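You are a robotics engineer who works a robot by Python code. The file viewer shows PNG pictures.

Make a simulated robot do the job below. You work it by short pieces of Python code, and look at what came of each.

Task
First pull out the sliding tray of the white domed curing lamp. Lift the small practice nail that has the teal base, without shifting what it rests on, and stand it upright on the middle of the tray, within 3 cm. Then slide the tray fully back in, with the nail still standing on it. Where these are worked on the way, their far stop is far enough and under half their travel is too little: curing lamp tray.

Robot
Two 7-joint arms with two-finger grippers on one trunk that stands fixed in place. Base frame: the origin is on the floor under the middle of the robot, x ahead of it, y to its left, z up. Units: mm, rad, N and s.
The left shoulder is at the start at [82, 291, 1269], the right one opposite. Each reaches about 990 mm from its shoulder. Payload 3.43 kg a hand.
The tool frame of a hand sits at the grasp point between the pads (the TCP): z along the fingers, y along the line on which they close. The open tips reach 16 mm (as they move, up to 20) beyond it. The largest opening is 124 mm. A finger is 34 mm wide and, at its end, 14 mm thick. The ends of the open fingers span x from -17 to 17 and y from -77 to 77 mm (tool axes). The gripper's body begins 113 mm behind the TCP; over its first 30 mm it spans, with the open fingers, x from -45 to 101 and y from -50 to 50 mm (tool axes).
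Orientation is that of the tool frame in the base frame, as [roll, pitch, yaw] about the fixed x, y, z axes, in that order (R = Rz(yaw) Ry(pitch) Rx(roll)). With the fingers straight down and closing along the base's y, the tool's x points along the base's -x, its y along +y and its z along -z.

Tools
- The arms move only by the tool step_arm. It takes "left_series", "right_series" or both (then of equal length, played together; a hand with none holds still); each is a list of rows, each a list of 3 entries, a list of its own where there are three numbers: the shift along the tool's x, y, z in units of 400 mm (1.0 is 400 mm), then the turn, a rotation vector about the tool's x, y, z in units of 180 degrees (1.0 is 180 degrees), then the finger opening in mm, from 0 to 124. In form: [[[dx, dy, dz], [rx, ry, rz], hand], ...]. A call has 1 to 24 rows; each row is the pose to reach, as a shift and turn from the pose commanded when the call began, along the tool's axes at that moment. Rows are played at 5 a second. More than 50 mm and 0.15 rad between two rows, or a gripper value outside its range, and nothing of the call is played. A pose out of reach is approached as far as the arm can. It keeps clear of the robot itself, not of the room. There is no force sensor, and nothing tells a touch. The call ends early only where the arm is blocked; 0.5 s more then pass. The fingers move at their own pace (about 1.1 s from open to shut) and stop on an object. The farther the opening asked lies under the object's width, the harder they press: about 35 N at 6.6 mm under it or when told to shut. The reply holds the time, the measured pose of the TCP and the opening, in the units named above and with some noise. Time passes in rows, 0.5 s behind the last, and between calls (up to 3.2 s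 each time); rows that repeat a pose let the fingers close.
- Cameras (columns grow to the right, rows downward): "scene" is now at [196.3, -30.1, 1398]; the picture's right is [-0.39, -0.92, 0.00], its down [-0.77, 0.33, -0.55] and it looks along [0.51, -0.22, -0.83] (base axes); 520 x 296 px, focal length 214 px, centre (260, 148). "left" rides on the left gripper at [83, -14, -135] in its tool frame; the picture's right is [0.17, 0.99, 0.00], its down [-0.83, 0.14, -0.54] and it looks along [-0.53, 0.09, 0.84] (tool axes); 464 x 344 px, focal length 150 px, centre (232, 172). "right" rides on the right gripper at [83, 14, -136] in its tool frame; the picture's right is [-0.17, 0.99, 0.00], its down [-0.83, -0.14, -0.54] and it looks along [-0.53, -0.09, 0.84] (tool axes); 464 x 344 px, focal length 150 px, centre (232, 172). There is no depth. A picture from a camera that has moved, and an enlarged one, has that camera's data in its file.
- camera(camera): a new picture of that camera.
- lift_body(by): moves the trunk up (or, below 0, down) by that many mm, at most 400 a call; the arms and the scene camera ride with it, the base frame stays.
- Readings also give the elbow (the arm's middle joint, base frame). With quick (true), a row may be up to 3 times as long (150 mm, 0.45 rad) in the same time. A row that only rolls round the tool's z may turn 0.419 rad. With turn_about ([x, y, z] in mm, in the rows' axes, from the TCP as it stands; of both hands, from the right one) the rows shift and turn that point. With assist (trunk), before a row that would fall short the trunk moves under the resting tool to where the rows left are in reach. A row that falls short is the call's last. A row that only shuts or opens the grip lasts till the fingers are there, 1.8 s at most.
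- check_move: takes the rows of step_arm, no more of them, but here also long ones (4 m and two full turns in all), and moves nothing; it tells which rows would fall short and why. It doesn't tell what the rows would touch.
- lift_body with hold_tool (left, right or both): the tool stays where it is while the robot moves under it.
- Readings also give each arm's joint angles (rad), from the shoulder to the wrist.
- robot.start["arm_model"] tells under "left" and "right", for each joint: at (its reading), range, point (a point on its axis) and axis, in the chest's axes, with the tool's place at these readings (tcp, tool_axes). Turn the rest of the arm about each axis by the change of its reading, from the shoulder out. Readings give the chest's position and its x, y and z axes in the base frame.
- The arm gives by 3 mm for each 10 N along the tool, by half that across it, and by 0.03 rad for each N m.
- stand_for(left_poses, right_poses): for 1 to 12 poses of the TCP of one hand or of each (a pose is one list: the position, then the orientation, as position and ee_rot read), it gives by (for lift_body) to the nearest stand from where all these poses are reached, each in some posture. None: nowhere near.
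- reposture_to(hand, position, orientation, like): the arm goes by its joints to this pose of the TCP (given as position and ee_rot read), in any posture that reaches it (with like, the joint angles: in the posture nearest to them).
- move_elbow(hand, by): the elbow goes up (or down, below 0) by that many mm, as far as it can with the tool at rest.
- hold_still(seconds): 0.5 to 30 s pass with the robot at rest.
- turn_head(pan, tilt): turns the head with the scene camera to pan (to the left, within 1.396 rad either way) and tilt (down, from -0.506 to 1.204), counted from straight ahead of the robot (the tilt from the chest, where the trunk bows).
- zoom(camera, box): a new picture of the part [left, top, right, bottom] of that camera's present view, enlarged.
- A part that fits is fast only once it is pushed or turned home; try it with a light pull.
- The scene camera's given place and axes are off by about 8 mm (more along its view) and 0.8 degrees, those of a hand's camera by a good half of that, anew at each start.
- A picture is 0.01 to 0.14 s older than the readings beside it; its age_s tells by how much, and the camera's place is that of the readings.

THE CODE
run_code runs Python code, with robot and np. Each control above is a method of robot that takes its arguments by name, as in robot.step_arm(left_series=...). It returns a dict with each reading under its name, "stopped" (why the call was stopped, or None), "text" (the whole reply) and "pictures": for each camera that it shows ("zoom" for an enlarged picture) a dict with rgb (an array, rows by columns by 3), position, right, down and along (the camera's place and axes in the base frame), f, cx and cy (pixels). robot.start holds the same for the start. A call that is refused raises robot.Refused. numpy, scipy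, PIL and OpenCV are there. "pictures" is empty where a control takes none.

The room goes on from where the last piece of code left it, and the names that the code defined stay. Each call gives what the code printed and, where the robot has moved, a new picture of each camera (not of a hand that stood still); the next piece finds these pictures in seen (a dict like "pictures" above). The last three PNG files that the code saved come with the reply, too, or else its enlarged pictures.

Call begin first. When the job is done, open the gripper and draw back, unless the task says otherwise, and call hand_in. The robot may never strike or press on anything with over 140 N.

Request:
begin()

```text
The code runs in /workdir/runs/start0.
time_s: 0.0
left_position: [509.8, 411.6, 1146.2]
left_ee_rot: [3.141, 0.0, 3.141]
left_opening: 124.1
left_joint angles: [-0.077, 2.339, 0.747, 1.897, -1.347, 0.578, 2.456]
left_elbow: [258.2, 553.4, 1491.1]
right_position: [454.3, -557.2, 981.4]
right_ee_rot: [3.14, 0.001, 3.141]
right_opening: 124.1
right_joint angles: [-0.035, 2.047, 0.272, 1.918, -1.127, 0.271, 2.175]
right_elbow: [202.8, -626.7, 1410.6]
trunk travel left (down, up): [-425.0, 166.0]
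chest position: [62.8, -0.7, 1279.0]
chest axes: [[0.8718, -0.0002, -0.4898], [0.0002, 1.0, 0.0], [0.4898, -0.0001, 0.8718]]
head pan, tilt: [-0.405, 0.988]
at 0 s; pictures: scene, right, left
```

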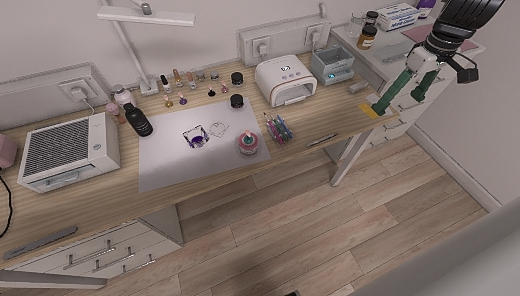

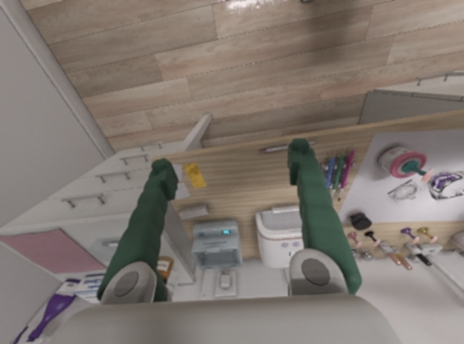

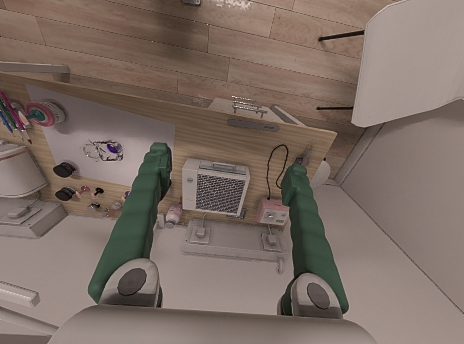

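```python
from PIL import Image
print(robot.start.keys())
for k,v in robot.start['pictures'].items():
    print(k,{a:b for a,b in v.items() if a!='rgb'})
print(robot.start['arm_model'])
z1=robot.zoom(camera='scene',box=[230,40,360,130])
z2=robot.zoom(camera='scene',box=[150,60,290,170])
z3=robot.zoom(camera='scene',box=[215,110,295,170])
print(z1['pictures']['zoom']['rgb'].shape,{a:b for a,b in z1['pictures']['zoom'].items() if a!='rgb'})
```

```text
dict_keys(['stopped', 'text', 'time_s', 'left_position', 'left_ee_rot', 'left_opening', 'left_joint angles', 'left_elbow', 'right_position', 'right_ee_rot', 'right_opening', 'right_joint angles', 'right_elbow', 'trunk travel left (down, up)', 'chest position', 'chest axes', 'head pan, tilt', 'pictures', 'arm_model'])
scene {'position': array([ 196.3,  -30.1, 1398. ]), 'right': array([-0.3949, -0.9187,  0.    ]), 'down': array([-0.767 ,  0.3297, -0.5505]), 'along': array([ 0.5057, -0.2174, -0.8349]), 'f': 214.2, 'cx': 260.0, 'cy': 148.0, 'age_s': 0.118}
right {'position': array([ 372.8, -542.8, 1118.6]), 'right': array([ 1.647e-01,  9.864e-01, -7.000e-04]), 'down': array([ 0.8305, -0.1383,  0.5395]), 'along': array([ 0.532 , -0.0894, -0.842 ]), 'f': 150.4, 'cx': 232.0, 'cy': 172.0, 'age_s': 0.102}
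left {'position': array([ 426.2,  396.3, 1280.2]), 'right': array([-1.651e-01,  9.863e-01, -1.000e-04]), 'down': array([0.8304, 0.1391, 0.5396]), 'along': array([ 0.5322,  0.0889, -0.842 ]), 'f': 150.4, 'cx': 232.0, 'cy': 172.0, 'age_s': 0.11}
{'left': {'at': [-0.07645, 2.33804, 0.74735, 1.89682, -1.34792, 0.5784, 2.45481], 'range': [[-1.15192, 2.96706], [-0.40143, 2.56563], [-2.56563, 2.56563], [0.03491, 2.51327], [-1.46608, 1.46608], [-2.00713, 2.00713], [-3.00197, 3.00197]], 'point': [[20.0, 216.0, 0.0], [20.0, 291.0, 0.0], [26.1, 374.1, 79.9], [65.1, 552.8, 280.2], [270.2, 383.6, 357.2], [332.7, 411.4, 315.2], [359.6, 411.4, 267.3]], 'axis': [[0.0, -1.0, 0.0], [0.9971, 0.0, -0.0764], [-0.0531, -0.7198, -0.6921], [0.6374, 0.5091, -0.5784], [-0.2965, -0.5307, -0.794], [-0.5527, 0.7734, -0.3105], [-0.4901, -0.0003, 0.8717]], 'slides': [False, False, False, False, False, False, False], 'tcp': [452.7, 411.5, 101.7], 'tool_axes': [[-0.8717, 0.0, -0.4901], [-0.0001, 1.0, 0.0003], [0.4901, 0.0003, -0.8717]]}, 'right': {'at': [-0.03578, 2.04762, 0.27175, 1.91847, -1.12713, 0.27018, 2.17485], 'range': [[-1.15192, 2.96706], [-0.40143, 2.56563], [-2.56563, 2.56563], [0.03491, 2.51327], [-1.46608, 1.46608], [-2.00713, 2.00713], [-3.00197, 3.00197]], 'point': [[20.0, -216.1, 0.0], [20.0, -291.0, 0.0], [21.9, -393.5, 52.9], [57.5, -628.9, 183.0], [318.1, -539.3, 208.9], [366.6, -556.9, 147.4], [393.6, -556.9, 99.4]], 'axis': [[0.0, -1.0, 0.0], [-0.9994, 0.0, 0.0357], [0.0164, -0.8885, 0.4587], [-0.2377, 0.4421, 0.8649], [0.3463, -0.7933, 0.5007], [0.7176, 0.5678, 0.4032], [0.4899, 0.0, -0.8718]], 'slides': [False, False, False, False, False, False, False], 'tcp': [486.6, -556.9, -66.2], 'tool_axes': [[-0.8718, 0.0003, -0.4899], [0.0003, 1.0, 0.0002], [0.4899, 0.0, -0.8718]]}}
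(296, 520, 3) {'position': array([ 196.3,  -30.1, 1398. ]), 'right': array([-0.3949, -0.9187,  0.    ]), 'down': array([-0.767 ,  0.3297, -0.5505]), 'along': array([ 0.5057, -0.2174, -0.8349]), 'f': 704.4, 'cx': 144.9, 'cy': 355.2, 'age_s': 0.118}
at 0 s; pictures: 002_zoom.png, 003_zoom.png, 004_zoom.png
```

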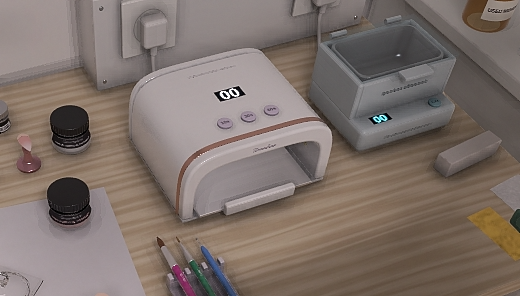

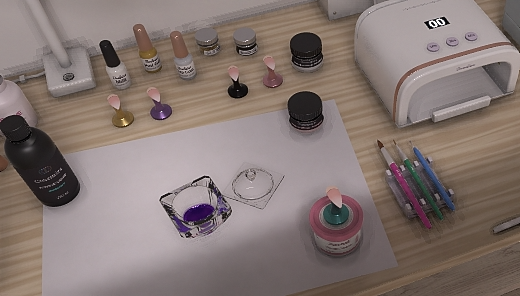

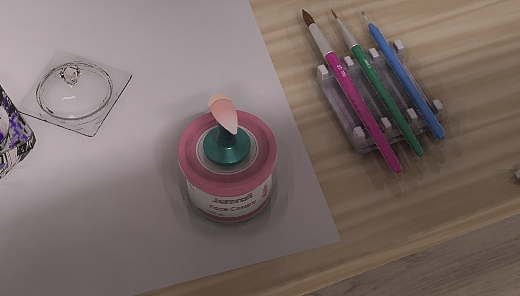

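```python
import cv2
from scipy.spatial.transform import Rotation as Rot
def ray(p,u,v):
    d=p['along']+p['right']*(u-p['cx'])/p['f']+p['down']*(v-p['cy'])/p['f']
    return np.array(p['position'],float),d/np.linalg.norm(d)
def onz(p,u,v,z):
    o,d=ray(p,u,v); return o+d*(z-o[2])/d[2]
def tri(*obs):
    A=np.zeros((3,3));b=np.zeros(3);rs=[]
    for p,u,v in obs:
        o,d=ray(p,u,v);M=np.eye(3)-np.outer(d,d);A+=M;b+=M@o;rs.append((o,M))
    x=np.linalg.solve(A,b)
    return x.round(1),[round(float(np.linalg.norm(M@(x-o))),1) for o,M in rs]
def proj(p,X):
    d=np.array(X,float)-p['position'];z=d@p['along']
    return np.array([p['cx']+p['f']*(d@p['right'])/z,p['cy']+p['f']*(d@p['down'])/z])
def zm(cam,box):
    return robot.zoom(camera=cam,box=box)['pictures']['zoom']
def save(p,name,s=2):
    im=Image.fromarray(p['rgb']);im=im.resize((im.width*s,im.height*s),Image.LANCZOS);im.save(name)
S1=z1['pictures']['zoom'];S2=z2['pictures']['zoom'];S3=z3['pictures']['zoom']
R1=zm('right',[230,180,330,270])
R2=zm('right',[350,125,450,200])
L1=zm('left',[0,80,90,150])
```

```text
at 0 s; pictures: 005_zoom.png, 006_zoom.png, 007_zoom.png
```

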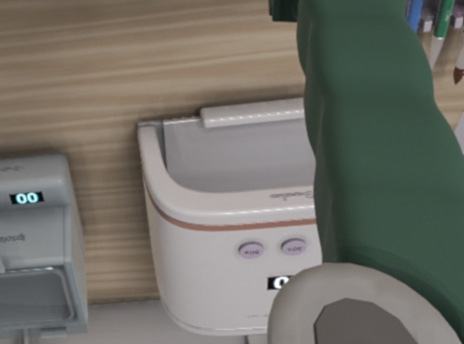

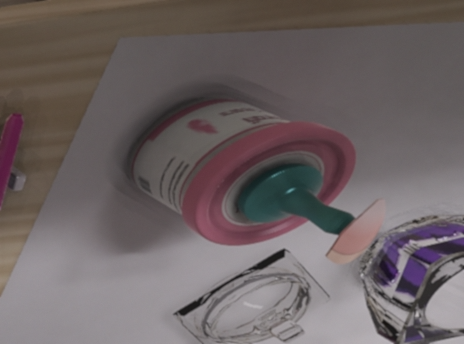

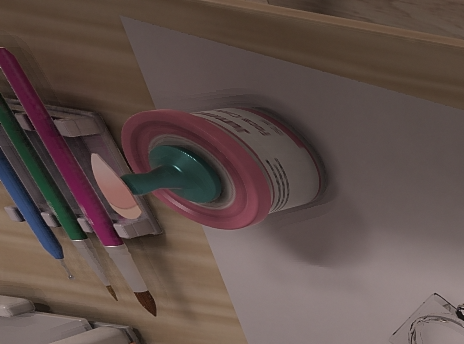

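```python
print('paper corner',tri((S3,342,240),(R2,119,38),(L1,121,15)))
print('nail base',tri((S3,227,146),(R2,280,193),(L1,185,175)))
print('nail',tri((S3,223,113),(R2,357,231),(L1,115,187)))
print('lip right end',tri((S1,293,185),(R1,203,117)))
print('lamp right front foot',tri((S1,324,178),(R1,139,124)))
print('button R',tri((S1,271,110),(R1,250,250)))
print('button M',tri((S1,248,117),(R1,293,246)))
```

```text
paper corner (array([ 542.8, -217.5,  752.9]), [11.5, 6.6, 5.2])
nail base (array([ 615.3, -160.4,  809.5]), [13.0, 7.2, 6.2])
nail (array([ 615. , -160.2,  845.6]), [11.5, 6.7, 5.3])
lip right end (array([ 749.6, -473.3,  771.8]), [8.4, 8.4])
lamp right front foot (array([ 756.6, -526.1,  762. ]), [10.9, 10.9])
button R (array([ 801.1, -457.2,  857.6]), [10.8, 10.8])
button M (array([ 800.8, -425.4,  857.6]), [10.9, 10.9])
at 0 s; pictures: none, as the robot has not moved
```

```python
last=z3
def st():
    global last
    last=robot.hold_still(seconds=0.5);return last
def pose(r,h): return np.array(r[h+'_position'],float),Rot.from_euler('xyz',r[h+'_ee_rot'])
RD=Rot.from_matrix(np.diag([-1.,1,-1]))
def ori(tilt=0,yaw=0,roll=0):
    # tilt: fingers lean forward (deg), yaw about base z, roll about tool z
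    return Rot.from_euler('z',yaw,degrees=True)*Rot.from_euler('y',-tilt,degrees=True)*RD*Rot.from_euler('z',roll,degrees=True)
cmd={h:pose(robot.start,h) for h in ('left','right')}
grip={'left':124,'right':124}
def mkrows(h,P,R,op,step=40,rstep=0.12,n=None):
    p0,R0=cmd[h]
    d=R0.inv().apply(np.array(P,float)-p0);rv=(R0.inv()*R).as_rotvec()
    n=n or max(1,int(np.ceil(max(np.linalg.norm(d)/step,np.linalg.norm(rv)/rstep))))
    return [[list(map(float,d*(i/n)/400)),list(map(float,rv*(i/n)/np.pi)),float(op)] for i in range(1,n+1)]
def go(h,P=None,R=None,op=None,step=40,rstep=0.12,hold=0,quiet=False,**kw):
    global last
    p0,R0=cmd[h]
    P=p0 if P is None else np.array(P,float);R=R0 if R is None else R
    op=grip[h] if op is None else op
    rows=mkrows(h,P,R,op,step,rstep)
    if len(rows)+hold>24:
        rv=(R0.inv()*R).as_rotvec()
        r=go(h,(p0+P)/2,R0*Rot.from_rotvec(rv/2),op,step,rstep,0,True,**kw)
        if r['stopped']: return r
        return go(h,P,R,op,step,rstep,hold,quiet,**kw)
    rows+= [rows[-1]]*hold
    r=robot.step_arm(**{h+'_series':rows},**kw);last=r;grip[h]=op
    pm,Rm=pose(r,h)
    cmd[h]=(P,R)
    if r['stopped']:
        print('STOPPED',r['stopped'],r['text']);cmd[h]=(pm,Rm)
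    if not quiet: print(h,'at',pm,'err',(pm-P).round(1),'roterr',np.degrees((Rm*R.inv()).as_rotvec()).round(2),'open',r[h+'_opening'])
    return r
def chk(h,P,R):
    r=robot.check_move(**{h+'_series':mkrows(h,P,R,grip[h],step=80,rstep=0.3)});print(r['text'])
print(ori(30).as_matrix().round(2))
chk('right',[640,-430,900],ori(15))
```

```text
[[-0.87  0.    0.5 ]
 [ 0.    1.    0.  ]
 [-0.5   0.   -0.87]]
every row is in reach
at 0 s; pictures: scene
```

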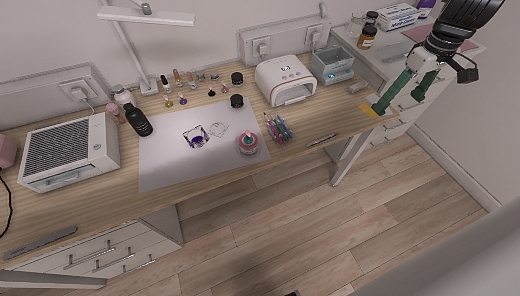

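```python
r=go('right',[660,-430,880],ori(15))
A=r['pictures']['right'];save(A,'a.png')
A1=zm('right',[160,110,320,230]);save(A1,'a1.png')
```

```text
right at [ 662.  -431.3  881.1] err [ 2.  -1.3  1.1] roterr [-0.09 -0.13 -0.11] open 124.1
Traceback (most recent call last):
  File "code5", line 3, in <module>
    A=r['pictures']['right'];save(A,'a.png')
      ~~~~~~~~~~~~~^^^^^^^^^
KeyError: 'right'
at 3 s; pictures: scene, right
```

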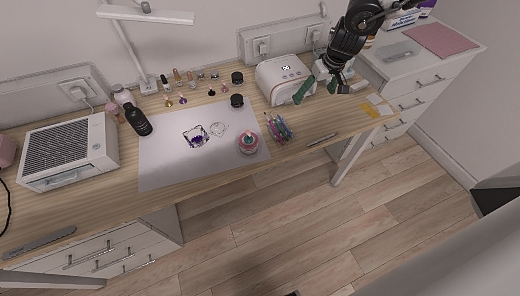

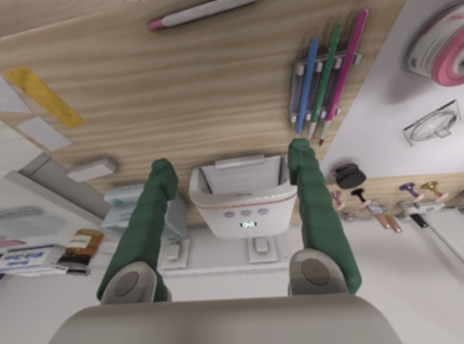

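```python
A=seen['right']
A1=zm('right',[180,135,310,232]);save(A1,'a1.png')
S4=zm('scene',[255,70,335,115]);save(S4,'s4.png')
print(last['text'])
```

```text
time_s: 2.5
left_position: [509.5, 411.4, 1146.3]
left_ee_rot: [3.141, 0.0, 3.141]
left_opening: 124.1
left_joint angles: [-0.066, 2.34, 0.749, 1.894, -1.354, 0.585, 2.45]
left_elbow: [256.6, 551.3, 1490.3]
right_position: [662.0, -431.3, 881.1]
right_ee_rot: [-3.14, 0.264, 3.14]
right_opening: 124.1
right_joint angles: [-0.675, 2.423, 0.627, 1.588, -0.703, 0.073, 2.433]
right_elbow: [373.4, -530.6, 1351.5]
right joints allow a turn about the tool's z of: [0.698, -5.585]
trunk travel left (down, up): [-425.0, 166.0]
chest position: [64.0, 0.5, 1275.8]
chest axes: [[0.8701, 0.0001, -0.4929], [0.0, 1.0, 0.0001], [0.4929, -0.0001, 0.8701]]
head pan, tilt: [-0.405, 0.988]
at 3 s; pictures: a1.png, s4.png
```

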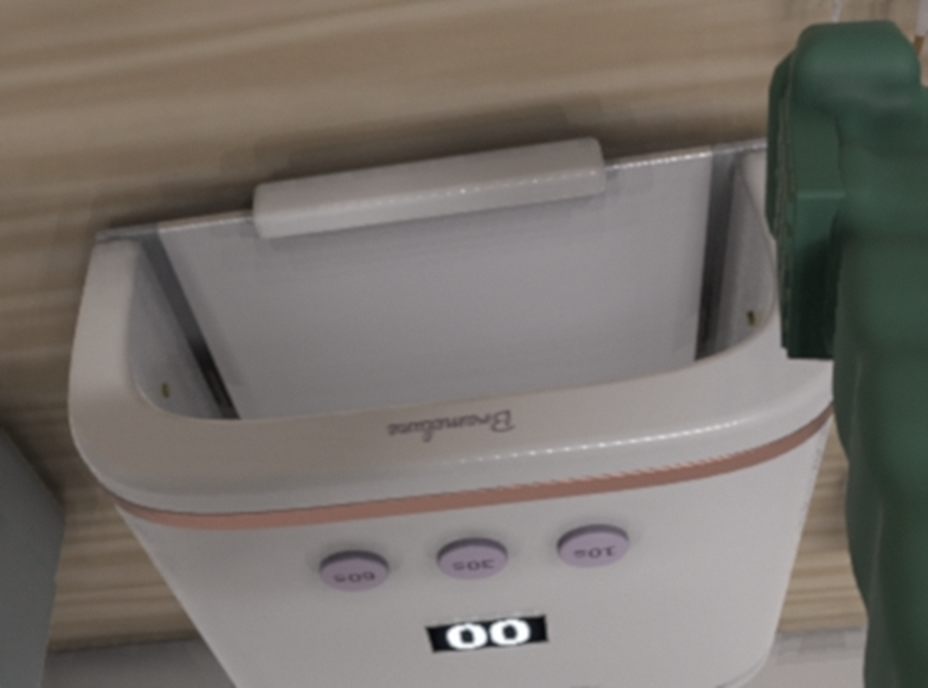

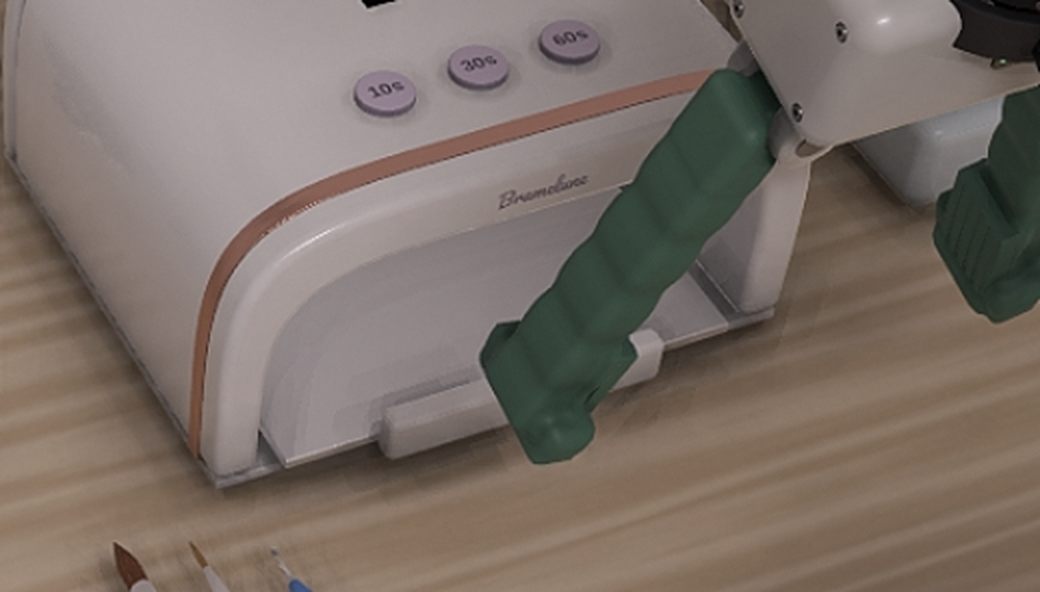

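```python
def look(h,X,half,name,s=2):
    p=robot.camera(camera=h)['pictures'][h]
    u,v=proj(p,X);H=half*344/464
    W,Hh=(520,296) if h=='scene' else (464,344)
    H=half*Hh/W
    u=min(max(u,half),W-half);v=min(max(v,H),Hh-H)
    z=zm(h,[float(u-half),float(v-H),float(u+half),float(v+H)]);save(z,name,s);return z
r=go('right',[640,-430,815],ori(40))
B1=look('right',[760,-430,790],80,'b1.png')
r=go('right',[700,-440,890],ori(-10))
C1=look('right',[760,-430,790],70,'c1.png')
```

```text
right at [ 641.6 -429.1  816.7] err [1.6 0.9 1.7] roterr [-0.16  0.12  0.02] open 124.1
right at [ 689.5 -437.4  875.2] err [-10.5   2.6 -14.8] roterr [  0.05 -10.57   0.2 ] open 124.1
at 6 s; pictures: scene, right, b1.png, c1.png
```

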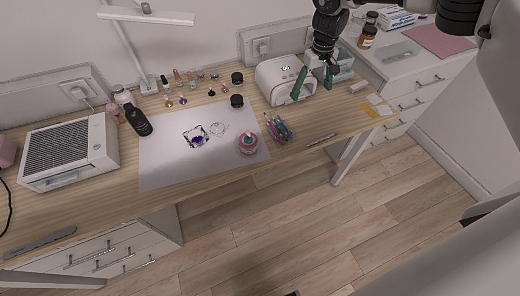

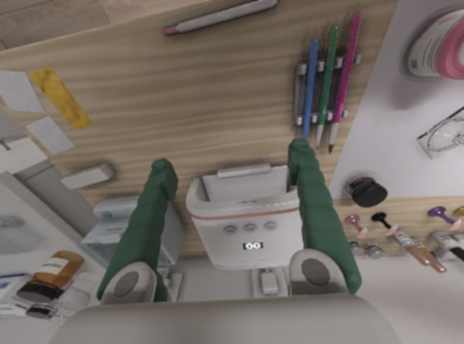

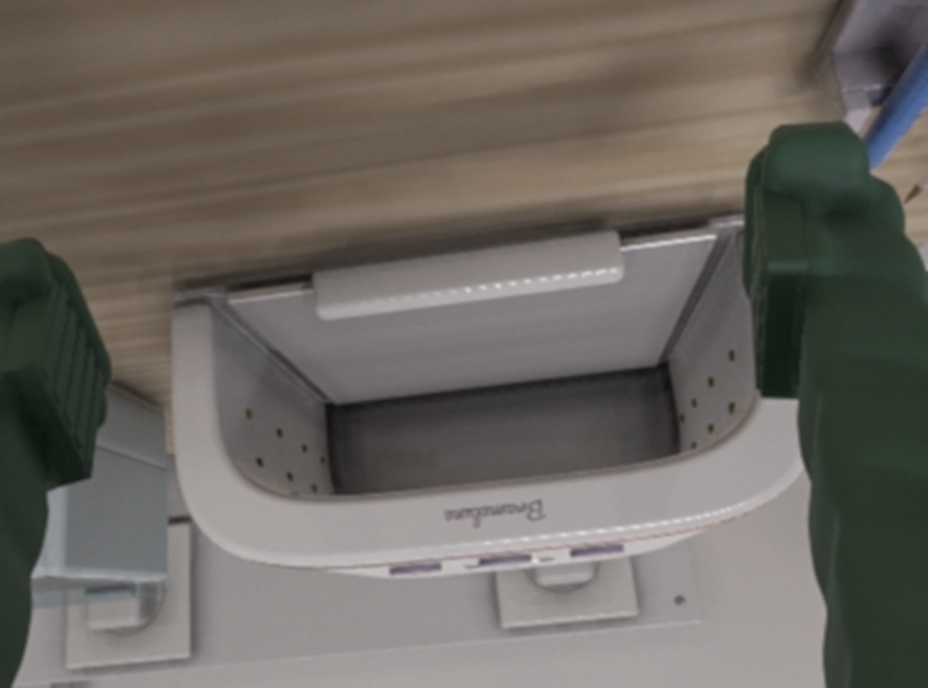

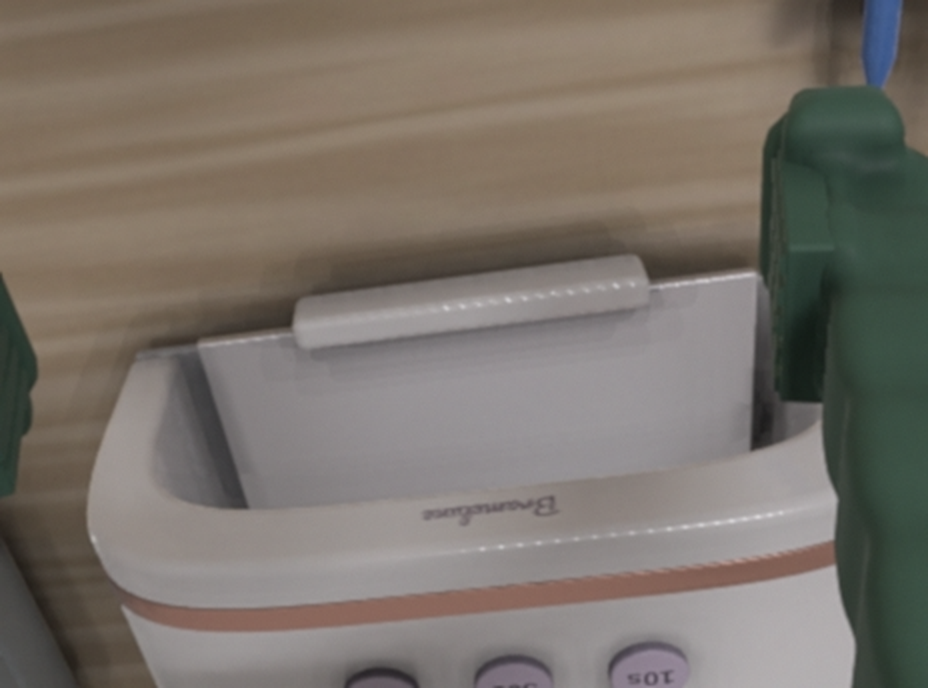

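```python
print(r['text'])
def T(*obs): return tri(*[(p,u/2,v/2) for p,u,v in obs])
print('tray corner -y',T((A1,159,227),(B1,228,297),(C1,199,342)))
print('tray corner +y',T((A1,711,151),(B1,716,236),(C1,755,273)))
print('lip bottom front -y',T((A1,256,187),(B1,314,273),(C1,297,300)))
print('lip bottom front +y',T((A1,596,139),(B1,617,232),(C1,638,256)))
print('lip top back -y',T((A1,260,237),(B1,322,319),(C1,302,348)))
print('lip top back +y',T((A1,604,191),(B1,622,279),(C1,647,304)))
print('base corner -y',T((A1,96,235),(B1,174,293),(C1,137,354)))
print('B',T((A1,503,420),(B1,533,510),(C1,547,505)))
print('30s',T((A1,472,560),(B1,505,562),(C1,513,686)))
print('back corners', onz(B1,329/2,404/2,760),onz(B1,665/2,362/2,760))
```

```text
time_s: 6.5
left_position: [509.7, 411.9, 1146.3]
left_ee_rot: [3.141, 0.0, 3.141]
left_opening: 124.1
left_joint angles: [-0.073, 2.339, 0.747, 1.897, -1.349, 0.581, 2.454]
left_elbow: [260.5, 551.6, 1490.5]
right_position: [689.5, -437.4, 875.2]
right_ee_rot: [3.141, 0.01, -3.138]
right_opening: 124.1
right_joint angles: [-0.997, 2.559, 1.115, 0.99, -1.232, 0.265, 2.009]
right_elbow: [418.3, -480.7, 1274.3]
right hand out of reach, approached as far as the arm can: row 7 (row 7: joint 2 at its end (1 is at the shoulder); short by 8.0 mm and 0.07 rad)
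right joints allow a turn about the tool's z of: [1.047, -5.061]
trunk travel left (down, up): [-425.0, 166.0]
chest position: [65.2, -0.0, 1277.2]
chest axes: [[0.8713, -0.0002, -0.4908], [0.0001, 1.0, -0.0003], [0.4908, 0.0003, 0.8713]]
head pan, tilt: [-0.405, 0.988]
tray corner -y (array([ 767.4, -509.9,  759.8]), [0.5, 0.1, 0.5])
tray corner +y (array([ 768.2, -343.9,  762.1]), [0.6, 0.6, 0.9])
lip bottom front -y (array([ 757.6, -477.1,  759.3]), [0.5, 0.3, 0.7])
lip bottom front +y (array([ 758.8, -376.7,  759.6]), [0.4, 0.4, 0.7])
lip top back -y (array([ 765.3, -476.9,  773. ]), [0.5, 0.2, 0.4])
lip top back +y (array([ 766.6, -377. ,  773.1]), [0.4, 0.7, 1.0])
base corner -y (array([ 773. , -532.4,  753.3]), [0.0, 0.8, 0.8])
B (array([ 769.9, -415.2,  843.3]), [0.6, 0.3, 0.3])
30s (array([ 815.4, -428.2,  856.4]), [0.4, 0.7, 0.9])
back corners [ 948.45067792 -515.60243025  760.        ] [ 951.86586146 -334.12941746  760.        ]
at 6 s; pictures: none, as the robot has not moved
```

```python
def sync(h):
    cmd[h]=pose(last,h)
_go=go
def go(h,P=None,R=None,op=None,step=40,rstep=0.12,hold=0,quiet=False,**kw):
    r=_go(h,P,R,op,step,rstep,hold,quiet,**kw)
    if 'out of reach' in r['text']:
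        print([l for l in r['text'].split('\n') if 'out of reach' in l]);sync(h)
    return r
sync('right')
r=go('right',[680,-430,860],ori(30))
sync('right')
r=go('right',[715,-427,815],ori(45))
D1=look('right',[760,-427,775],90,'d1.png')
print(r['right_joint angles'])
```

```text
right at [ 679.2 -429.9  860.7] err [-0.8  0.1  0.7] roterr [-0.08  0.15 -0.31] open 124.1
right at [ 716.6 -426.1  813. ] err [ 1.6  0.9 -2. ] roterr [ 0.15 -0.03  0.05] open 124.1
[-1.007, 2.297, 0.696, 1.625, -0.105, -0.513, 2.161]
at 9 s; pictures: scene, right, d1.png
```

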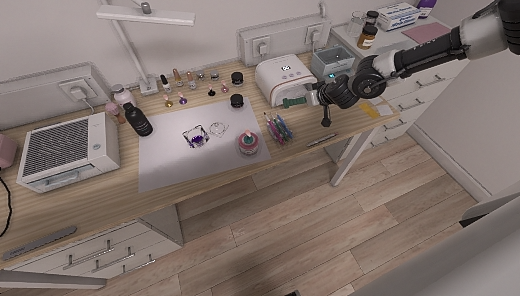

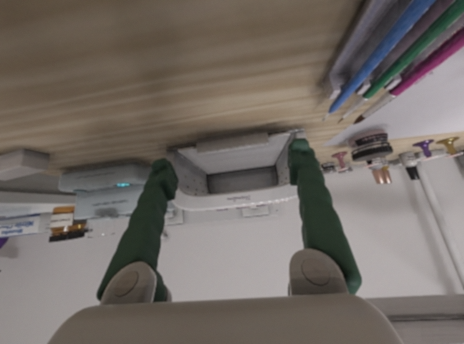

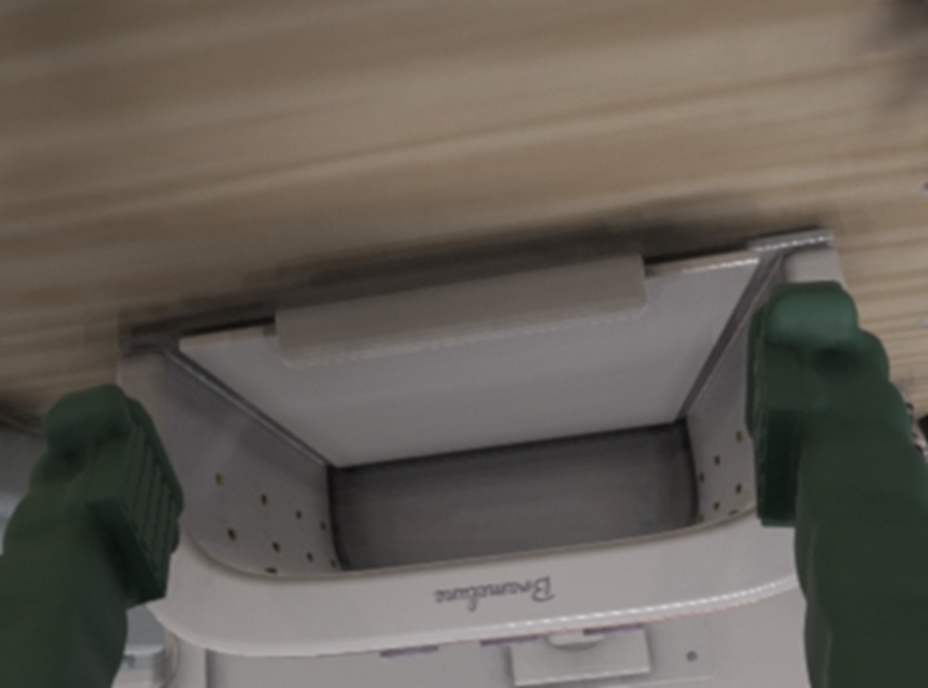

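```python
from PIL import ImageDraw
print('tray corner -y',T((A1,159,227),(B1,228,297),(C1,199,342),(D1,181,346)))
print('tray corner +y',T((A1,711,151),(B1,716,236),(C1,755,273),(D1,757,262)))
print('lip bottom front -y',T((A1,256,187),(B1,314,273),(C1,297,300),(D1,276,311)))
print('lip bottom front +y',T((A1,596,139),(B1,617,232),(C1,638,256),(D1,641,254)))
print('base corner -y',T((A1,96,235),(B1,174,293),(C1,137,354),(D1,122,345)))
print('tray back -y',T((B1,329,404),(D1,335,467)),onz(D1,335/2,467/2,762),onz(D1,680/2,419/2,762))
def overlay(p,pts,name,s=2,lines=()):
    im=Image.fromarray(p['rgb']);im=im.resize((im.width*s,im.height*s),Image.LANCZOS);d=ImageDraw.Draw(im)
    for X in pts:
        u,v=proj(p,X)*s;d.ellipse([u-3,v-3,u+3,v+3],outline='red')
    for L in lines:
        d.line([tuple(proj(p,X)*s) for X in L],fill='yellow')
    im.save(name)
def fingers(r,h,op=None):
    P,R=pose(r,h);op=r[h+'_opening'] if op is None else op
    return [[P+R.apply([x,sg*op/2,z]) for x,z in[(-17,-16),(17,-16),(17,16),(-17,16),(-17,-16)]] for sg in(1,-1)]
overlay(D1,[pose(last,'right')[0]],'d1o.png',lines=fingers(last,'right'))
S5=look('scene',[700,-430,800],55,'s5.png')
overlay(S5,[pose(last,'right')[0]],'s5.png',lines=fingers(last,'right'))
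```

```text
tray corner -y (array([ 767.5, -510.2,  759.5]), [0.7, 0.4, 0.3, 0.8])
tray corner +y (array([ 768.6, -343.8,  761.6]), [0.5, 0.8, 0.9, 0.4])
lip bottom front -y (array([ 758.2, -477.5,  758.3]), [0.7, 0.9, 0.5, 1.2])
lip bottom front +y (array([ 759.5, -376.5,  758.5]), [0.2, 1.0, 0.8, 0.9])
base corner -y (array([ 773. , -532.4,  753.2]), [0.0, 0.9, 0.8, 0.1])
tray back -y (array([ 959.6, -518. ,  757. ]), [0.4, 0.4]) [ 937.00705827 -512.04696744  762.        ] [ 940.74458957 -338.1066669   762.        ]
at 9 s; pictures: d1o.png, s5.png
```

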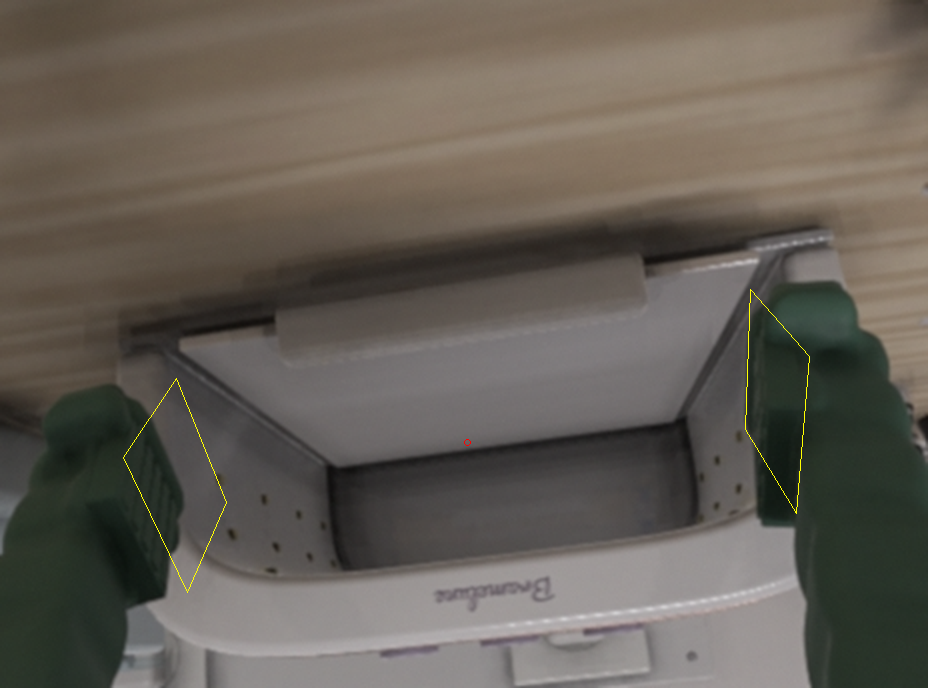

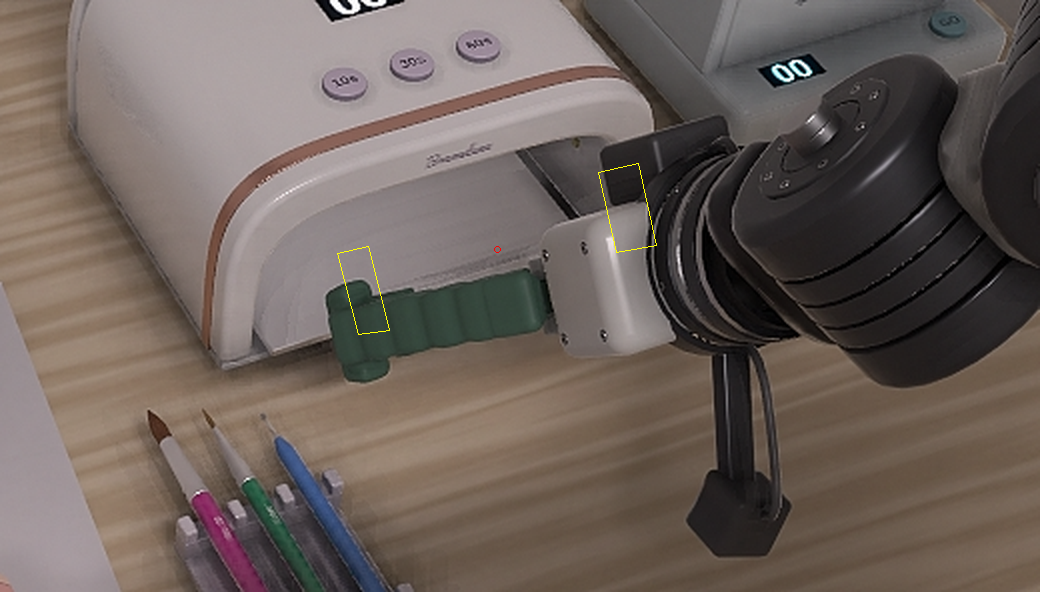

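```python
r=go('right',op=0,hold=1)
P,R=pose(r,'right')
E0=look('right',P,50,'e0.png')
overlay(E0,[P],'e0.png',lines=fingers(r,'right',0));E0r=r
r=go('right',op=100,hold=1)
E1=look('right',P,90,'e1.png');E1r=r
overlay(E1,[P],'e1.png',lines=fingers(r,'right'))
```

```text
right at [ 714.7 -427.5  813.1] err [-0.3 -0.5 -1.9] roterr [ 0.15 -0.03  0.05] open 0.1
right at [ 714.7 -427.4  813.1] err [-0.3 -0.4 -1.9] roterr [ 0.15 -0.03  0.05] open 100.1
at 12 s; pictures: scene, right, e0.png, e1.png
```

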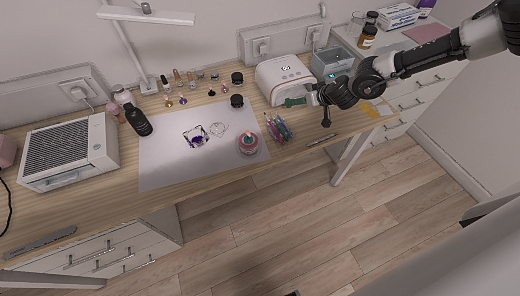

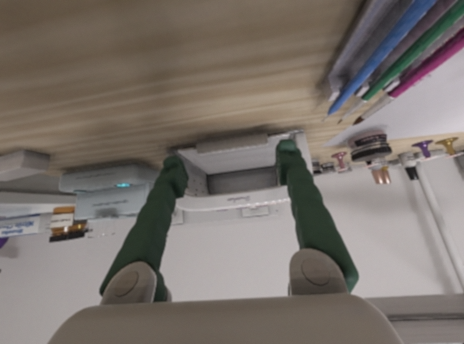

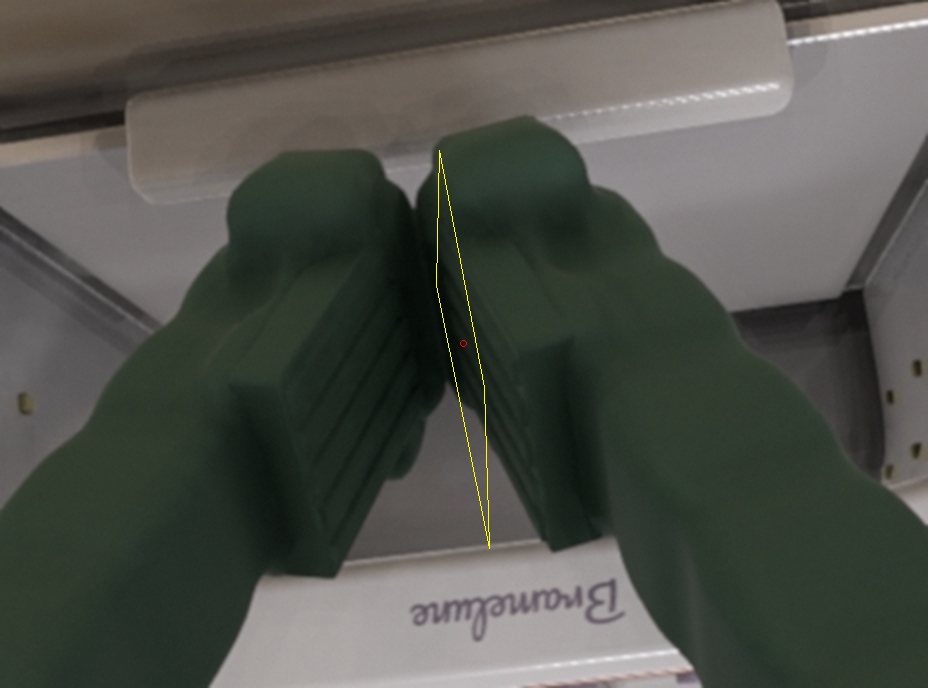

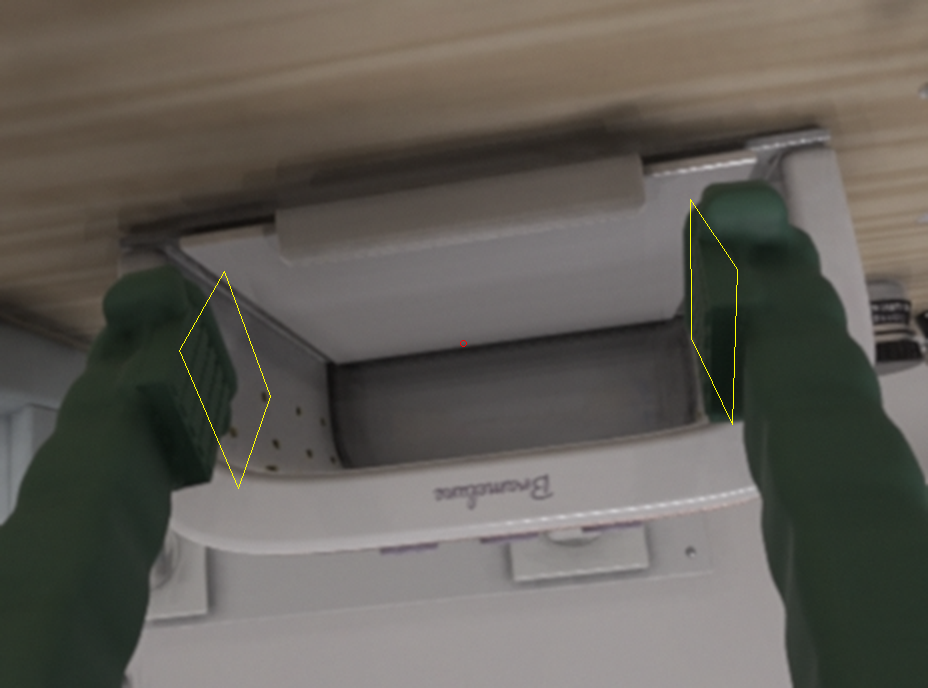

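```python
r=go('right',[690,-427,860],ori(30),op=124)
r=go('right',[700,-400,870],ori(30,-40));Fr=r
F1=look('right',[765,-427,790],85,'f1.png')
r=go('right',[700,-470,860],ori(30,40));Gr=r
G1=look('right',[765,-427,790],85,'g1.png')
```

```text
right at [ 690.7 -428.7  858.1] err [ 0.7 -1.7 -1.9] roterr [ 0.13 -0.25 -0.02] open 123.9
right at [ 701.1 -403.6  867.9] err [ 1.1 -3.6 -2.1] roterr [ 0.16 -0.01  2.86] open 123.9
right at [ 704.3 -473.6  857.8] err [ 4.3 -3.6 -2.2] roterr [ 0.07 -0.05  2.56] open 123.9
at 17 s; pictures: scene, right, f1.png, g1.png
```

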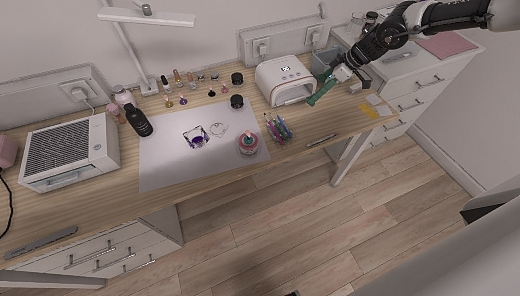

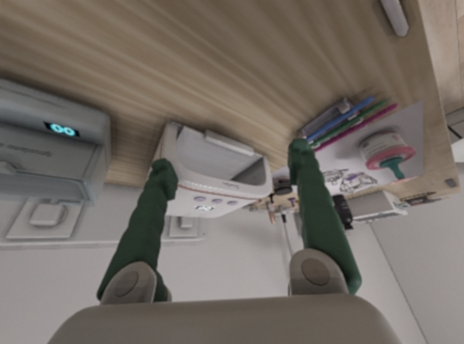

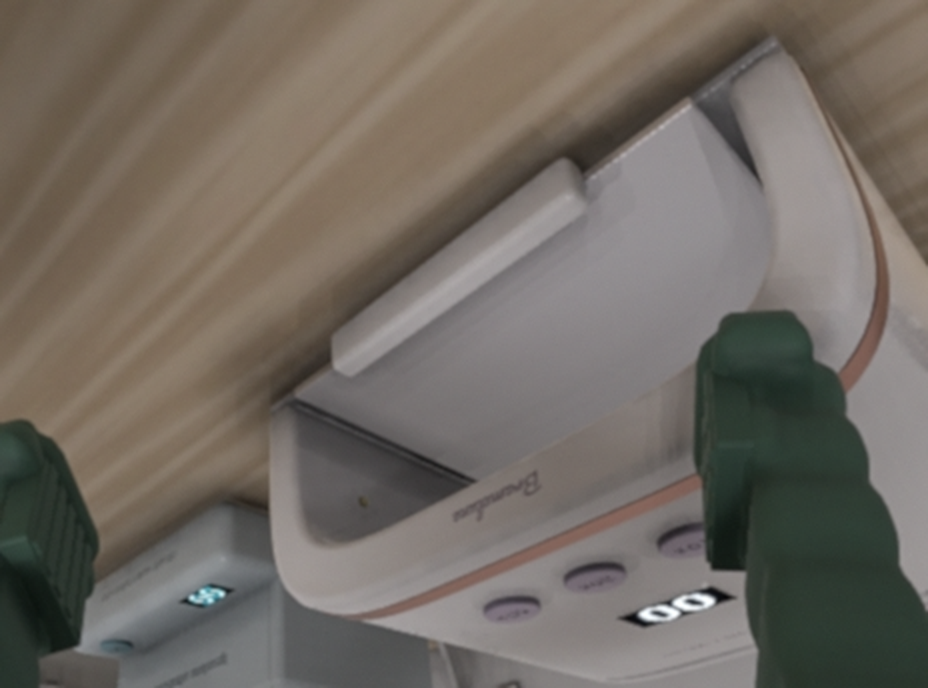

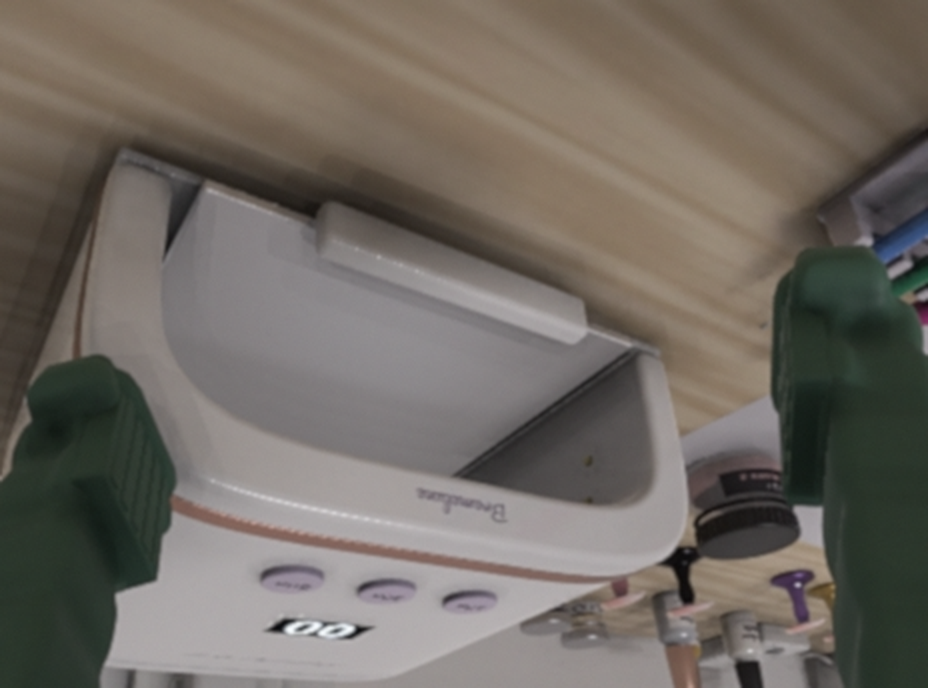

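```python
print([l for l in Fr['text'].split('\n') if 'right' in l]);sync('right')
from scipy.optimize import least_squares
obs={
'tc-':[(A1,159,227),(B1,228,297),(C1,199,342),(D1,181,346),(G1,206,184)],
'tc+':[(A1,711,151),(B1,716,236),(C1,755,273),(D1,757,262),(F1,692,101),(G1,634,350)],
'base-':[(A1,96,236),(B1,174,294),(C1,137,355),(D1,122,347),(F1,272,407),(G1,120,155)],
'base+':[(D1,832,239),(F1,777,42),(G1,660,354)],
'B':[(A1,503,420),(B1,533,510),(C1,547,505),(D1,541,588),(F1,528,485),(G1,496,512)],
'l':[(A1,428,437),(B1,474,524),(D1,473,605),(F1,479,517),(G1,453,508)],
'b30':[(A1,472,560),(F1,595,579),(G1,387,593)],
'b60':[(A1,354,573),(F1,512,611),(G1,292,581)],
'disp':[(A1,487,634),(F1,677,607),(G1,320,629)],
}
def corr(p,c):
    M=np.array([p['right'],p['down'],p['along']]).T
    q=dict(p);q['position']=p['position']+M@c[:3]
    M2=M@Rot.from_rotvec(c[3:]).as_matrix();q['right'],q['down'],q['along']=M2.T
    return q
keys=list(obs)
X0=np.array([T(*obs[k])[0] for k in keys])
PE,RE=pose(E0r,'right')
def res(x):
    c=x[:6];X=x[6:].reshape(-1,3);o=[]
    for k,Xk in zip(keys,X):
        for p,u,v in obs[k]:
            o+=list((proj(corr(p,c),Xk)*2-[u,v])/2.0)
    # finger symmetry: points in the middle plane
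    for (u,v),zt in (((415,212),14),((446,378),14),((443,563),-16)):
        oo,d=ray(corr(E0,c),u/2,v/2);oo=RE.inv().apply(oo-PE);d=RE.inv().apply(d)
        o.append((oo+d*(zt-oo[2])/d[2])[1]/0.5)
    o+=list(c[:3]/4)+list(c[3:]/0.008)
    return np.array(o)
s=least_squares(res,np.r_[np.zeros(6),X0.ravel()],x_scale=np.r_[1,1,1,.005,.005,.005,np.ones(X0.size)])
CAL=s.x[:6];print(CAL[:3].round(2),np.degrees(CAL[3:]).round(2),np.sqrt(np.mean(s.fun**2)),s.fun[-9:].round(1))
print(np.sqrt(np.diag(np.linalg.inv(s.jac.T@s.jac)))[:9])
for k,X in zip(keys,s.x[6:].reshape(-1,3)):print(k,X.round(1))
def TC(*o): return tri(*[(corr(p,CAL),u/2,v/2) for p,u,v in o])
print('lip bottom front -y',TC((A1,256,187),(B1,314,273),(C1,297,300),(D1,276,311),(G1,326,201)))
print('lip bottom front +y',TC((A1,596,139),(B1,617,232),(C1,638,256),(D1,641,254),(F1,567,156)))
print('lip top back -y',TC((A1,260,237),(B1,322,319),(C1,302,348),(F1,350,376),(G1,320,257)))
print('lip top back +y',TC((A1,604,191),(B1,622,279),(C1,647,304),(F1,586,207),(G1,575,344)))
```

```text
['right_position: [701.1, -403.6, 867.9]', 'right_ee_rot: [3.139, 0.522, 2.492]', 'right_opening: 123.9', 'right_joint angles: [-1.14, 2.463, 1.363, 1.492, -1.243, -0.564, 3.018]', 'right_elbow: [399.6, -508.4, 1233.3]', "right joints allow a turn about the tool's z of: [0.0, -6.109]"]
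[ 5.94 -1.39 -0.29] [ 0.08 -0.62 -0.63] 0.7085527924688333 [ 0.2 -0.3 -1.4  1.5 -0.3 -0.1  0.2 -1.4 -1.4]
[0.64196837 1.21060874 1.32071096 0.00281579 0.00270171 0.00312715
 0.74237585 0.62094314 1.06702691]
tc- [ 767.4 -508.   758.3]
tc+ [ 766.3 -341.3  760.4]
base- [ 773.5 -530.6  752.6]
base+ [ 771.5 -319.2  754.8]
B [ 770.  -411.5  841.2]
l [ 769.  -429.7  843.8]
b30 [ 816.7 -424.2  853.9]
b60 [ 817.3 -457.1  853.8]
disp [ 868.4 -424.2  852.7]
lip bottom front -y (array([ 757.9, -475. ,  757. ]), [0.4, 1.2, 0.4, 0.5, 0.8])
lip bottom front +y (array([ 757.8, -373.9,  757.4]), [0.2, 0.6, 0.6, 1.0, 0.4])
lip top back -y (array([ 764.7, -474. ,  772.2]), [0.6, 0.1, 0.2, 0.5, 0.1])
lip top back +y (array([ 764.4, -374.5,  772. ]), [0.3, 0.8, 0.7, 0.6, 0.4])
at 17 s; pictures: none, as the robot has not moved
```

```python
def lookc(h,X,half,name,s=2):
    z=look(h,X,half,name,s);return corr(z,CAL) if h=='right' else z
def fine(h,P,R,**kw):
    # resync to the measured pose, then go
    return go(h,P,R,**kw)
r=go('right',[700,-425,840],ori(35,0.4),op=116)
r=go('right',[735,-424.5,805],step=20)
sync('right')
r=go('right',[752,-424.5,788],ori(35,0.4),step=10)
H1=lookc('right',[762,-424.5,768],85,'h1.png')
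lip=[[757.8,-474.7,757],[757.8,-374.2,757],[757.8,-374.2,772],[757.8,-474.7,772],[757.8,-474.7,757]]
overlay(H1,[pose(r,'right')[0]],'h1.png',lines=fingers(r,'right')+[lip])
S6=look('scene',[750,-430,780],44,'s6.png')
```

```text
right at [ 700.1 -422.8  841.2] err [0.1 2.2 1.2] roterr [-0.26 -0.01 -0.32] open 115.8
right at [ 734.4 -423.9  804.4] err [-0.6  0.6 -0.6] roterr [-0.12 -0.07 -0.05] open 115.8
right at [ 752.8 -424.1  789.3] err [0.8 0.4 1.3] roterr [-0.12 -0.07 -0.05] open 115.8
at 22 s; pictures: scene, right, h1.png, s6.png
```

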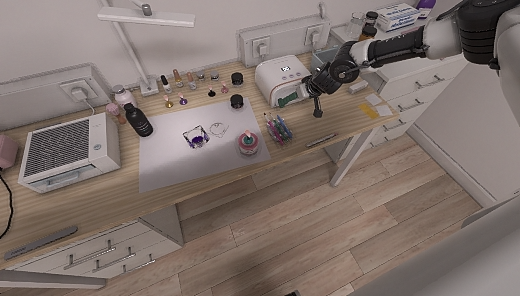

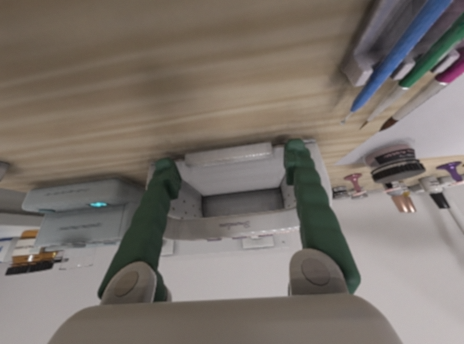

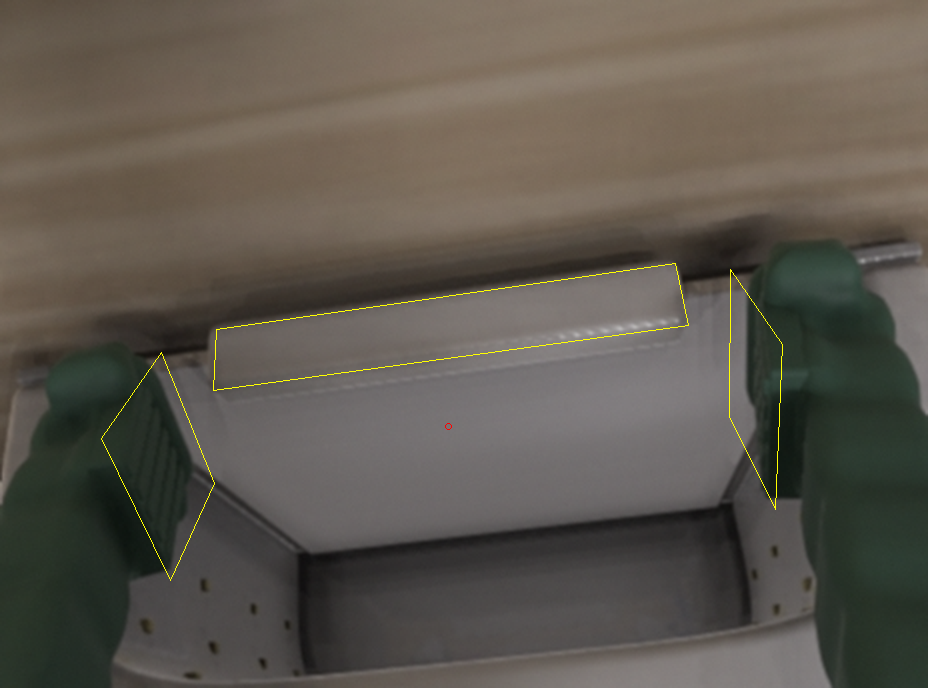

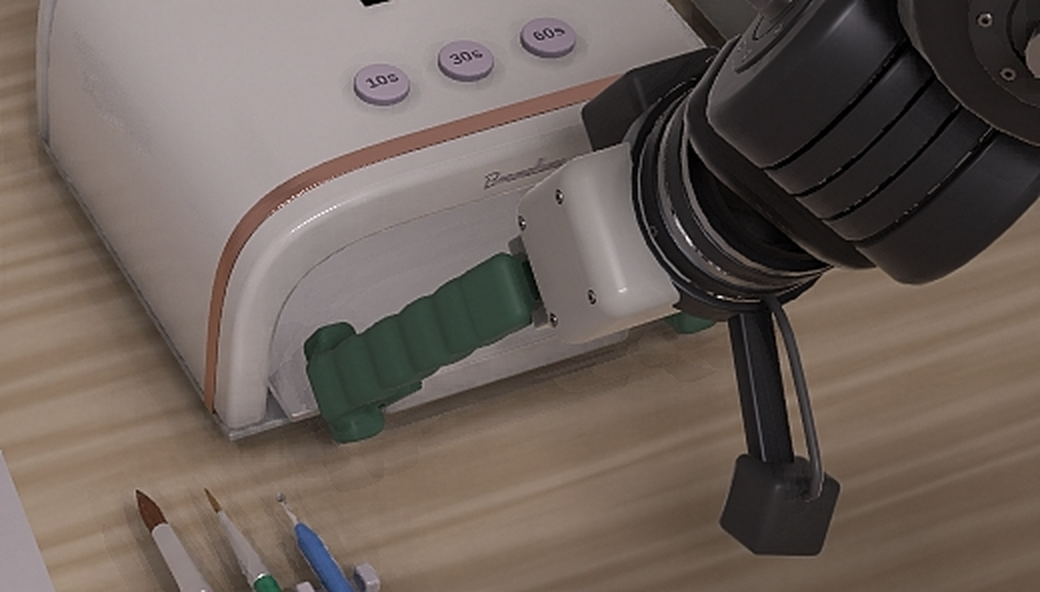

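```python
r=go('right',[755,-424.8,778.5],step=5)
r=go('right',op=102,hold=1)
H2=lookc('right',[762,-424.5,768],85,'h2.png')
overlay(H2,[pose(r,'right')[0]],'h2.png',lines=[lip])
S7=look('scene',[750,-430,780],44,'s7.png')
```

```text
right at [ 755.6 -424.1  779.5] err [0.6 0.7 1. ] roterr [-0.12 -0.07 -0.05] open 115.8
right at [ 755.4 -423.9  779.2] err [0.4 0.9 0.7] roterr [0.12 0.34 0.06] open 102.1
at 23 s; pictures: scene, right, h2.png, s7.png
```

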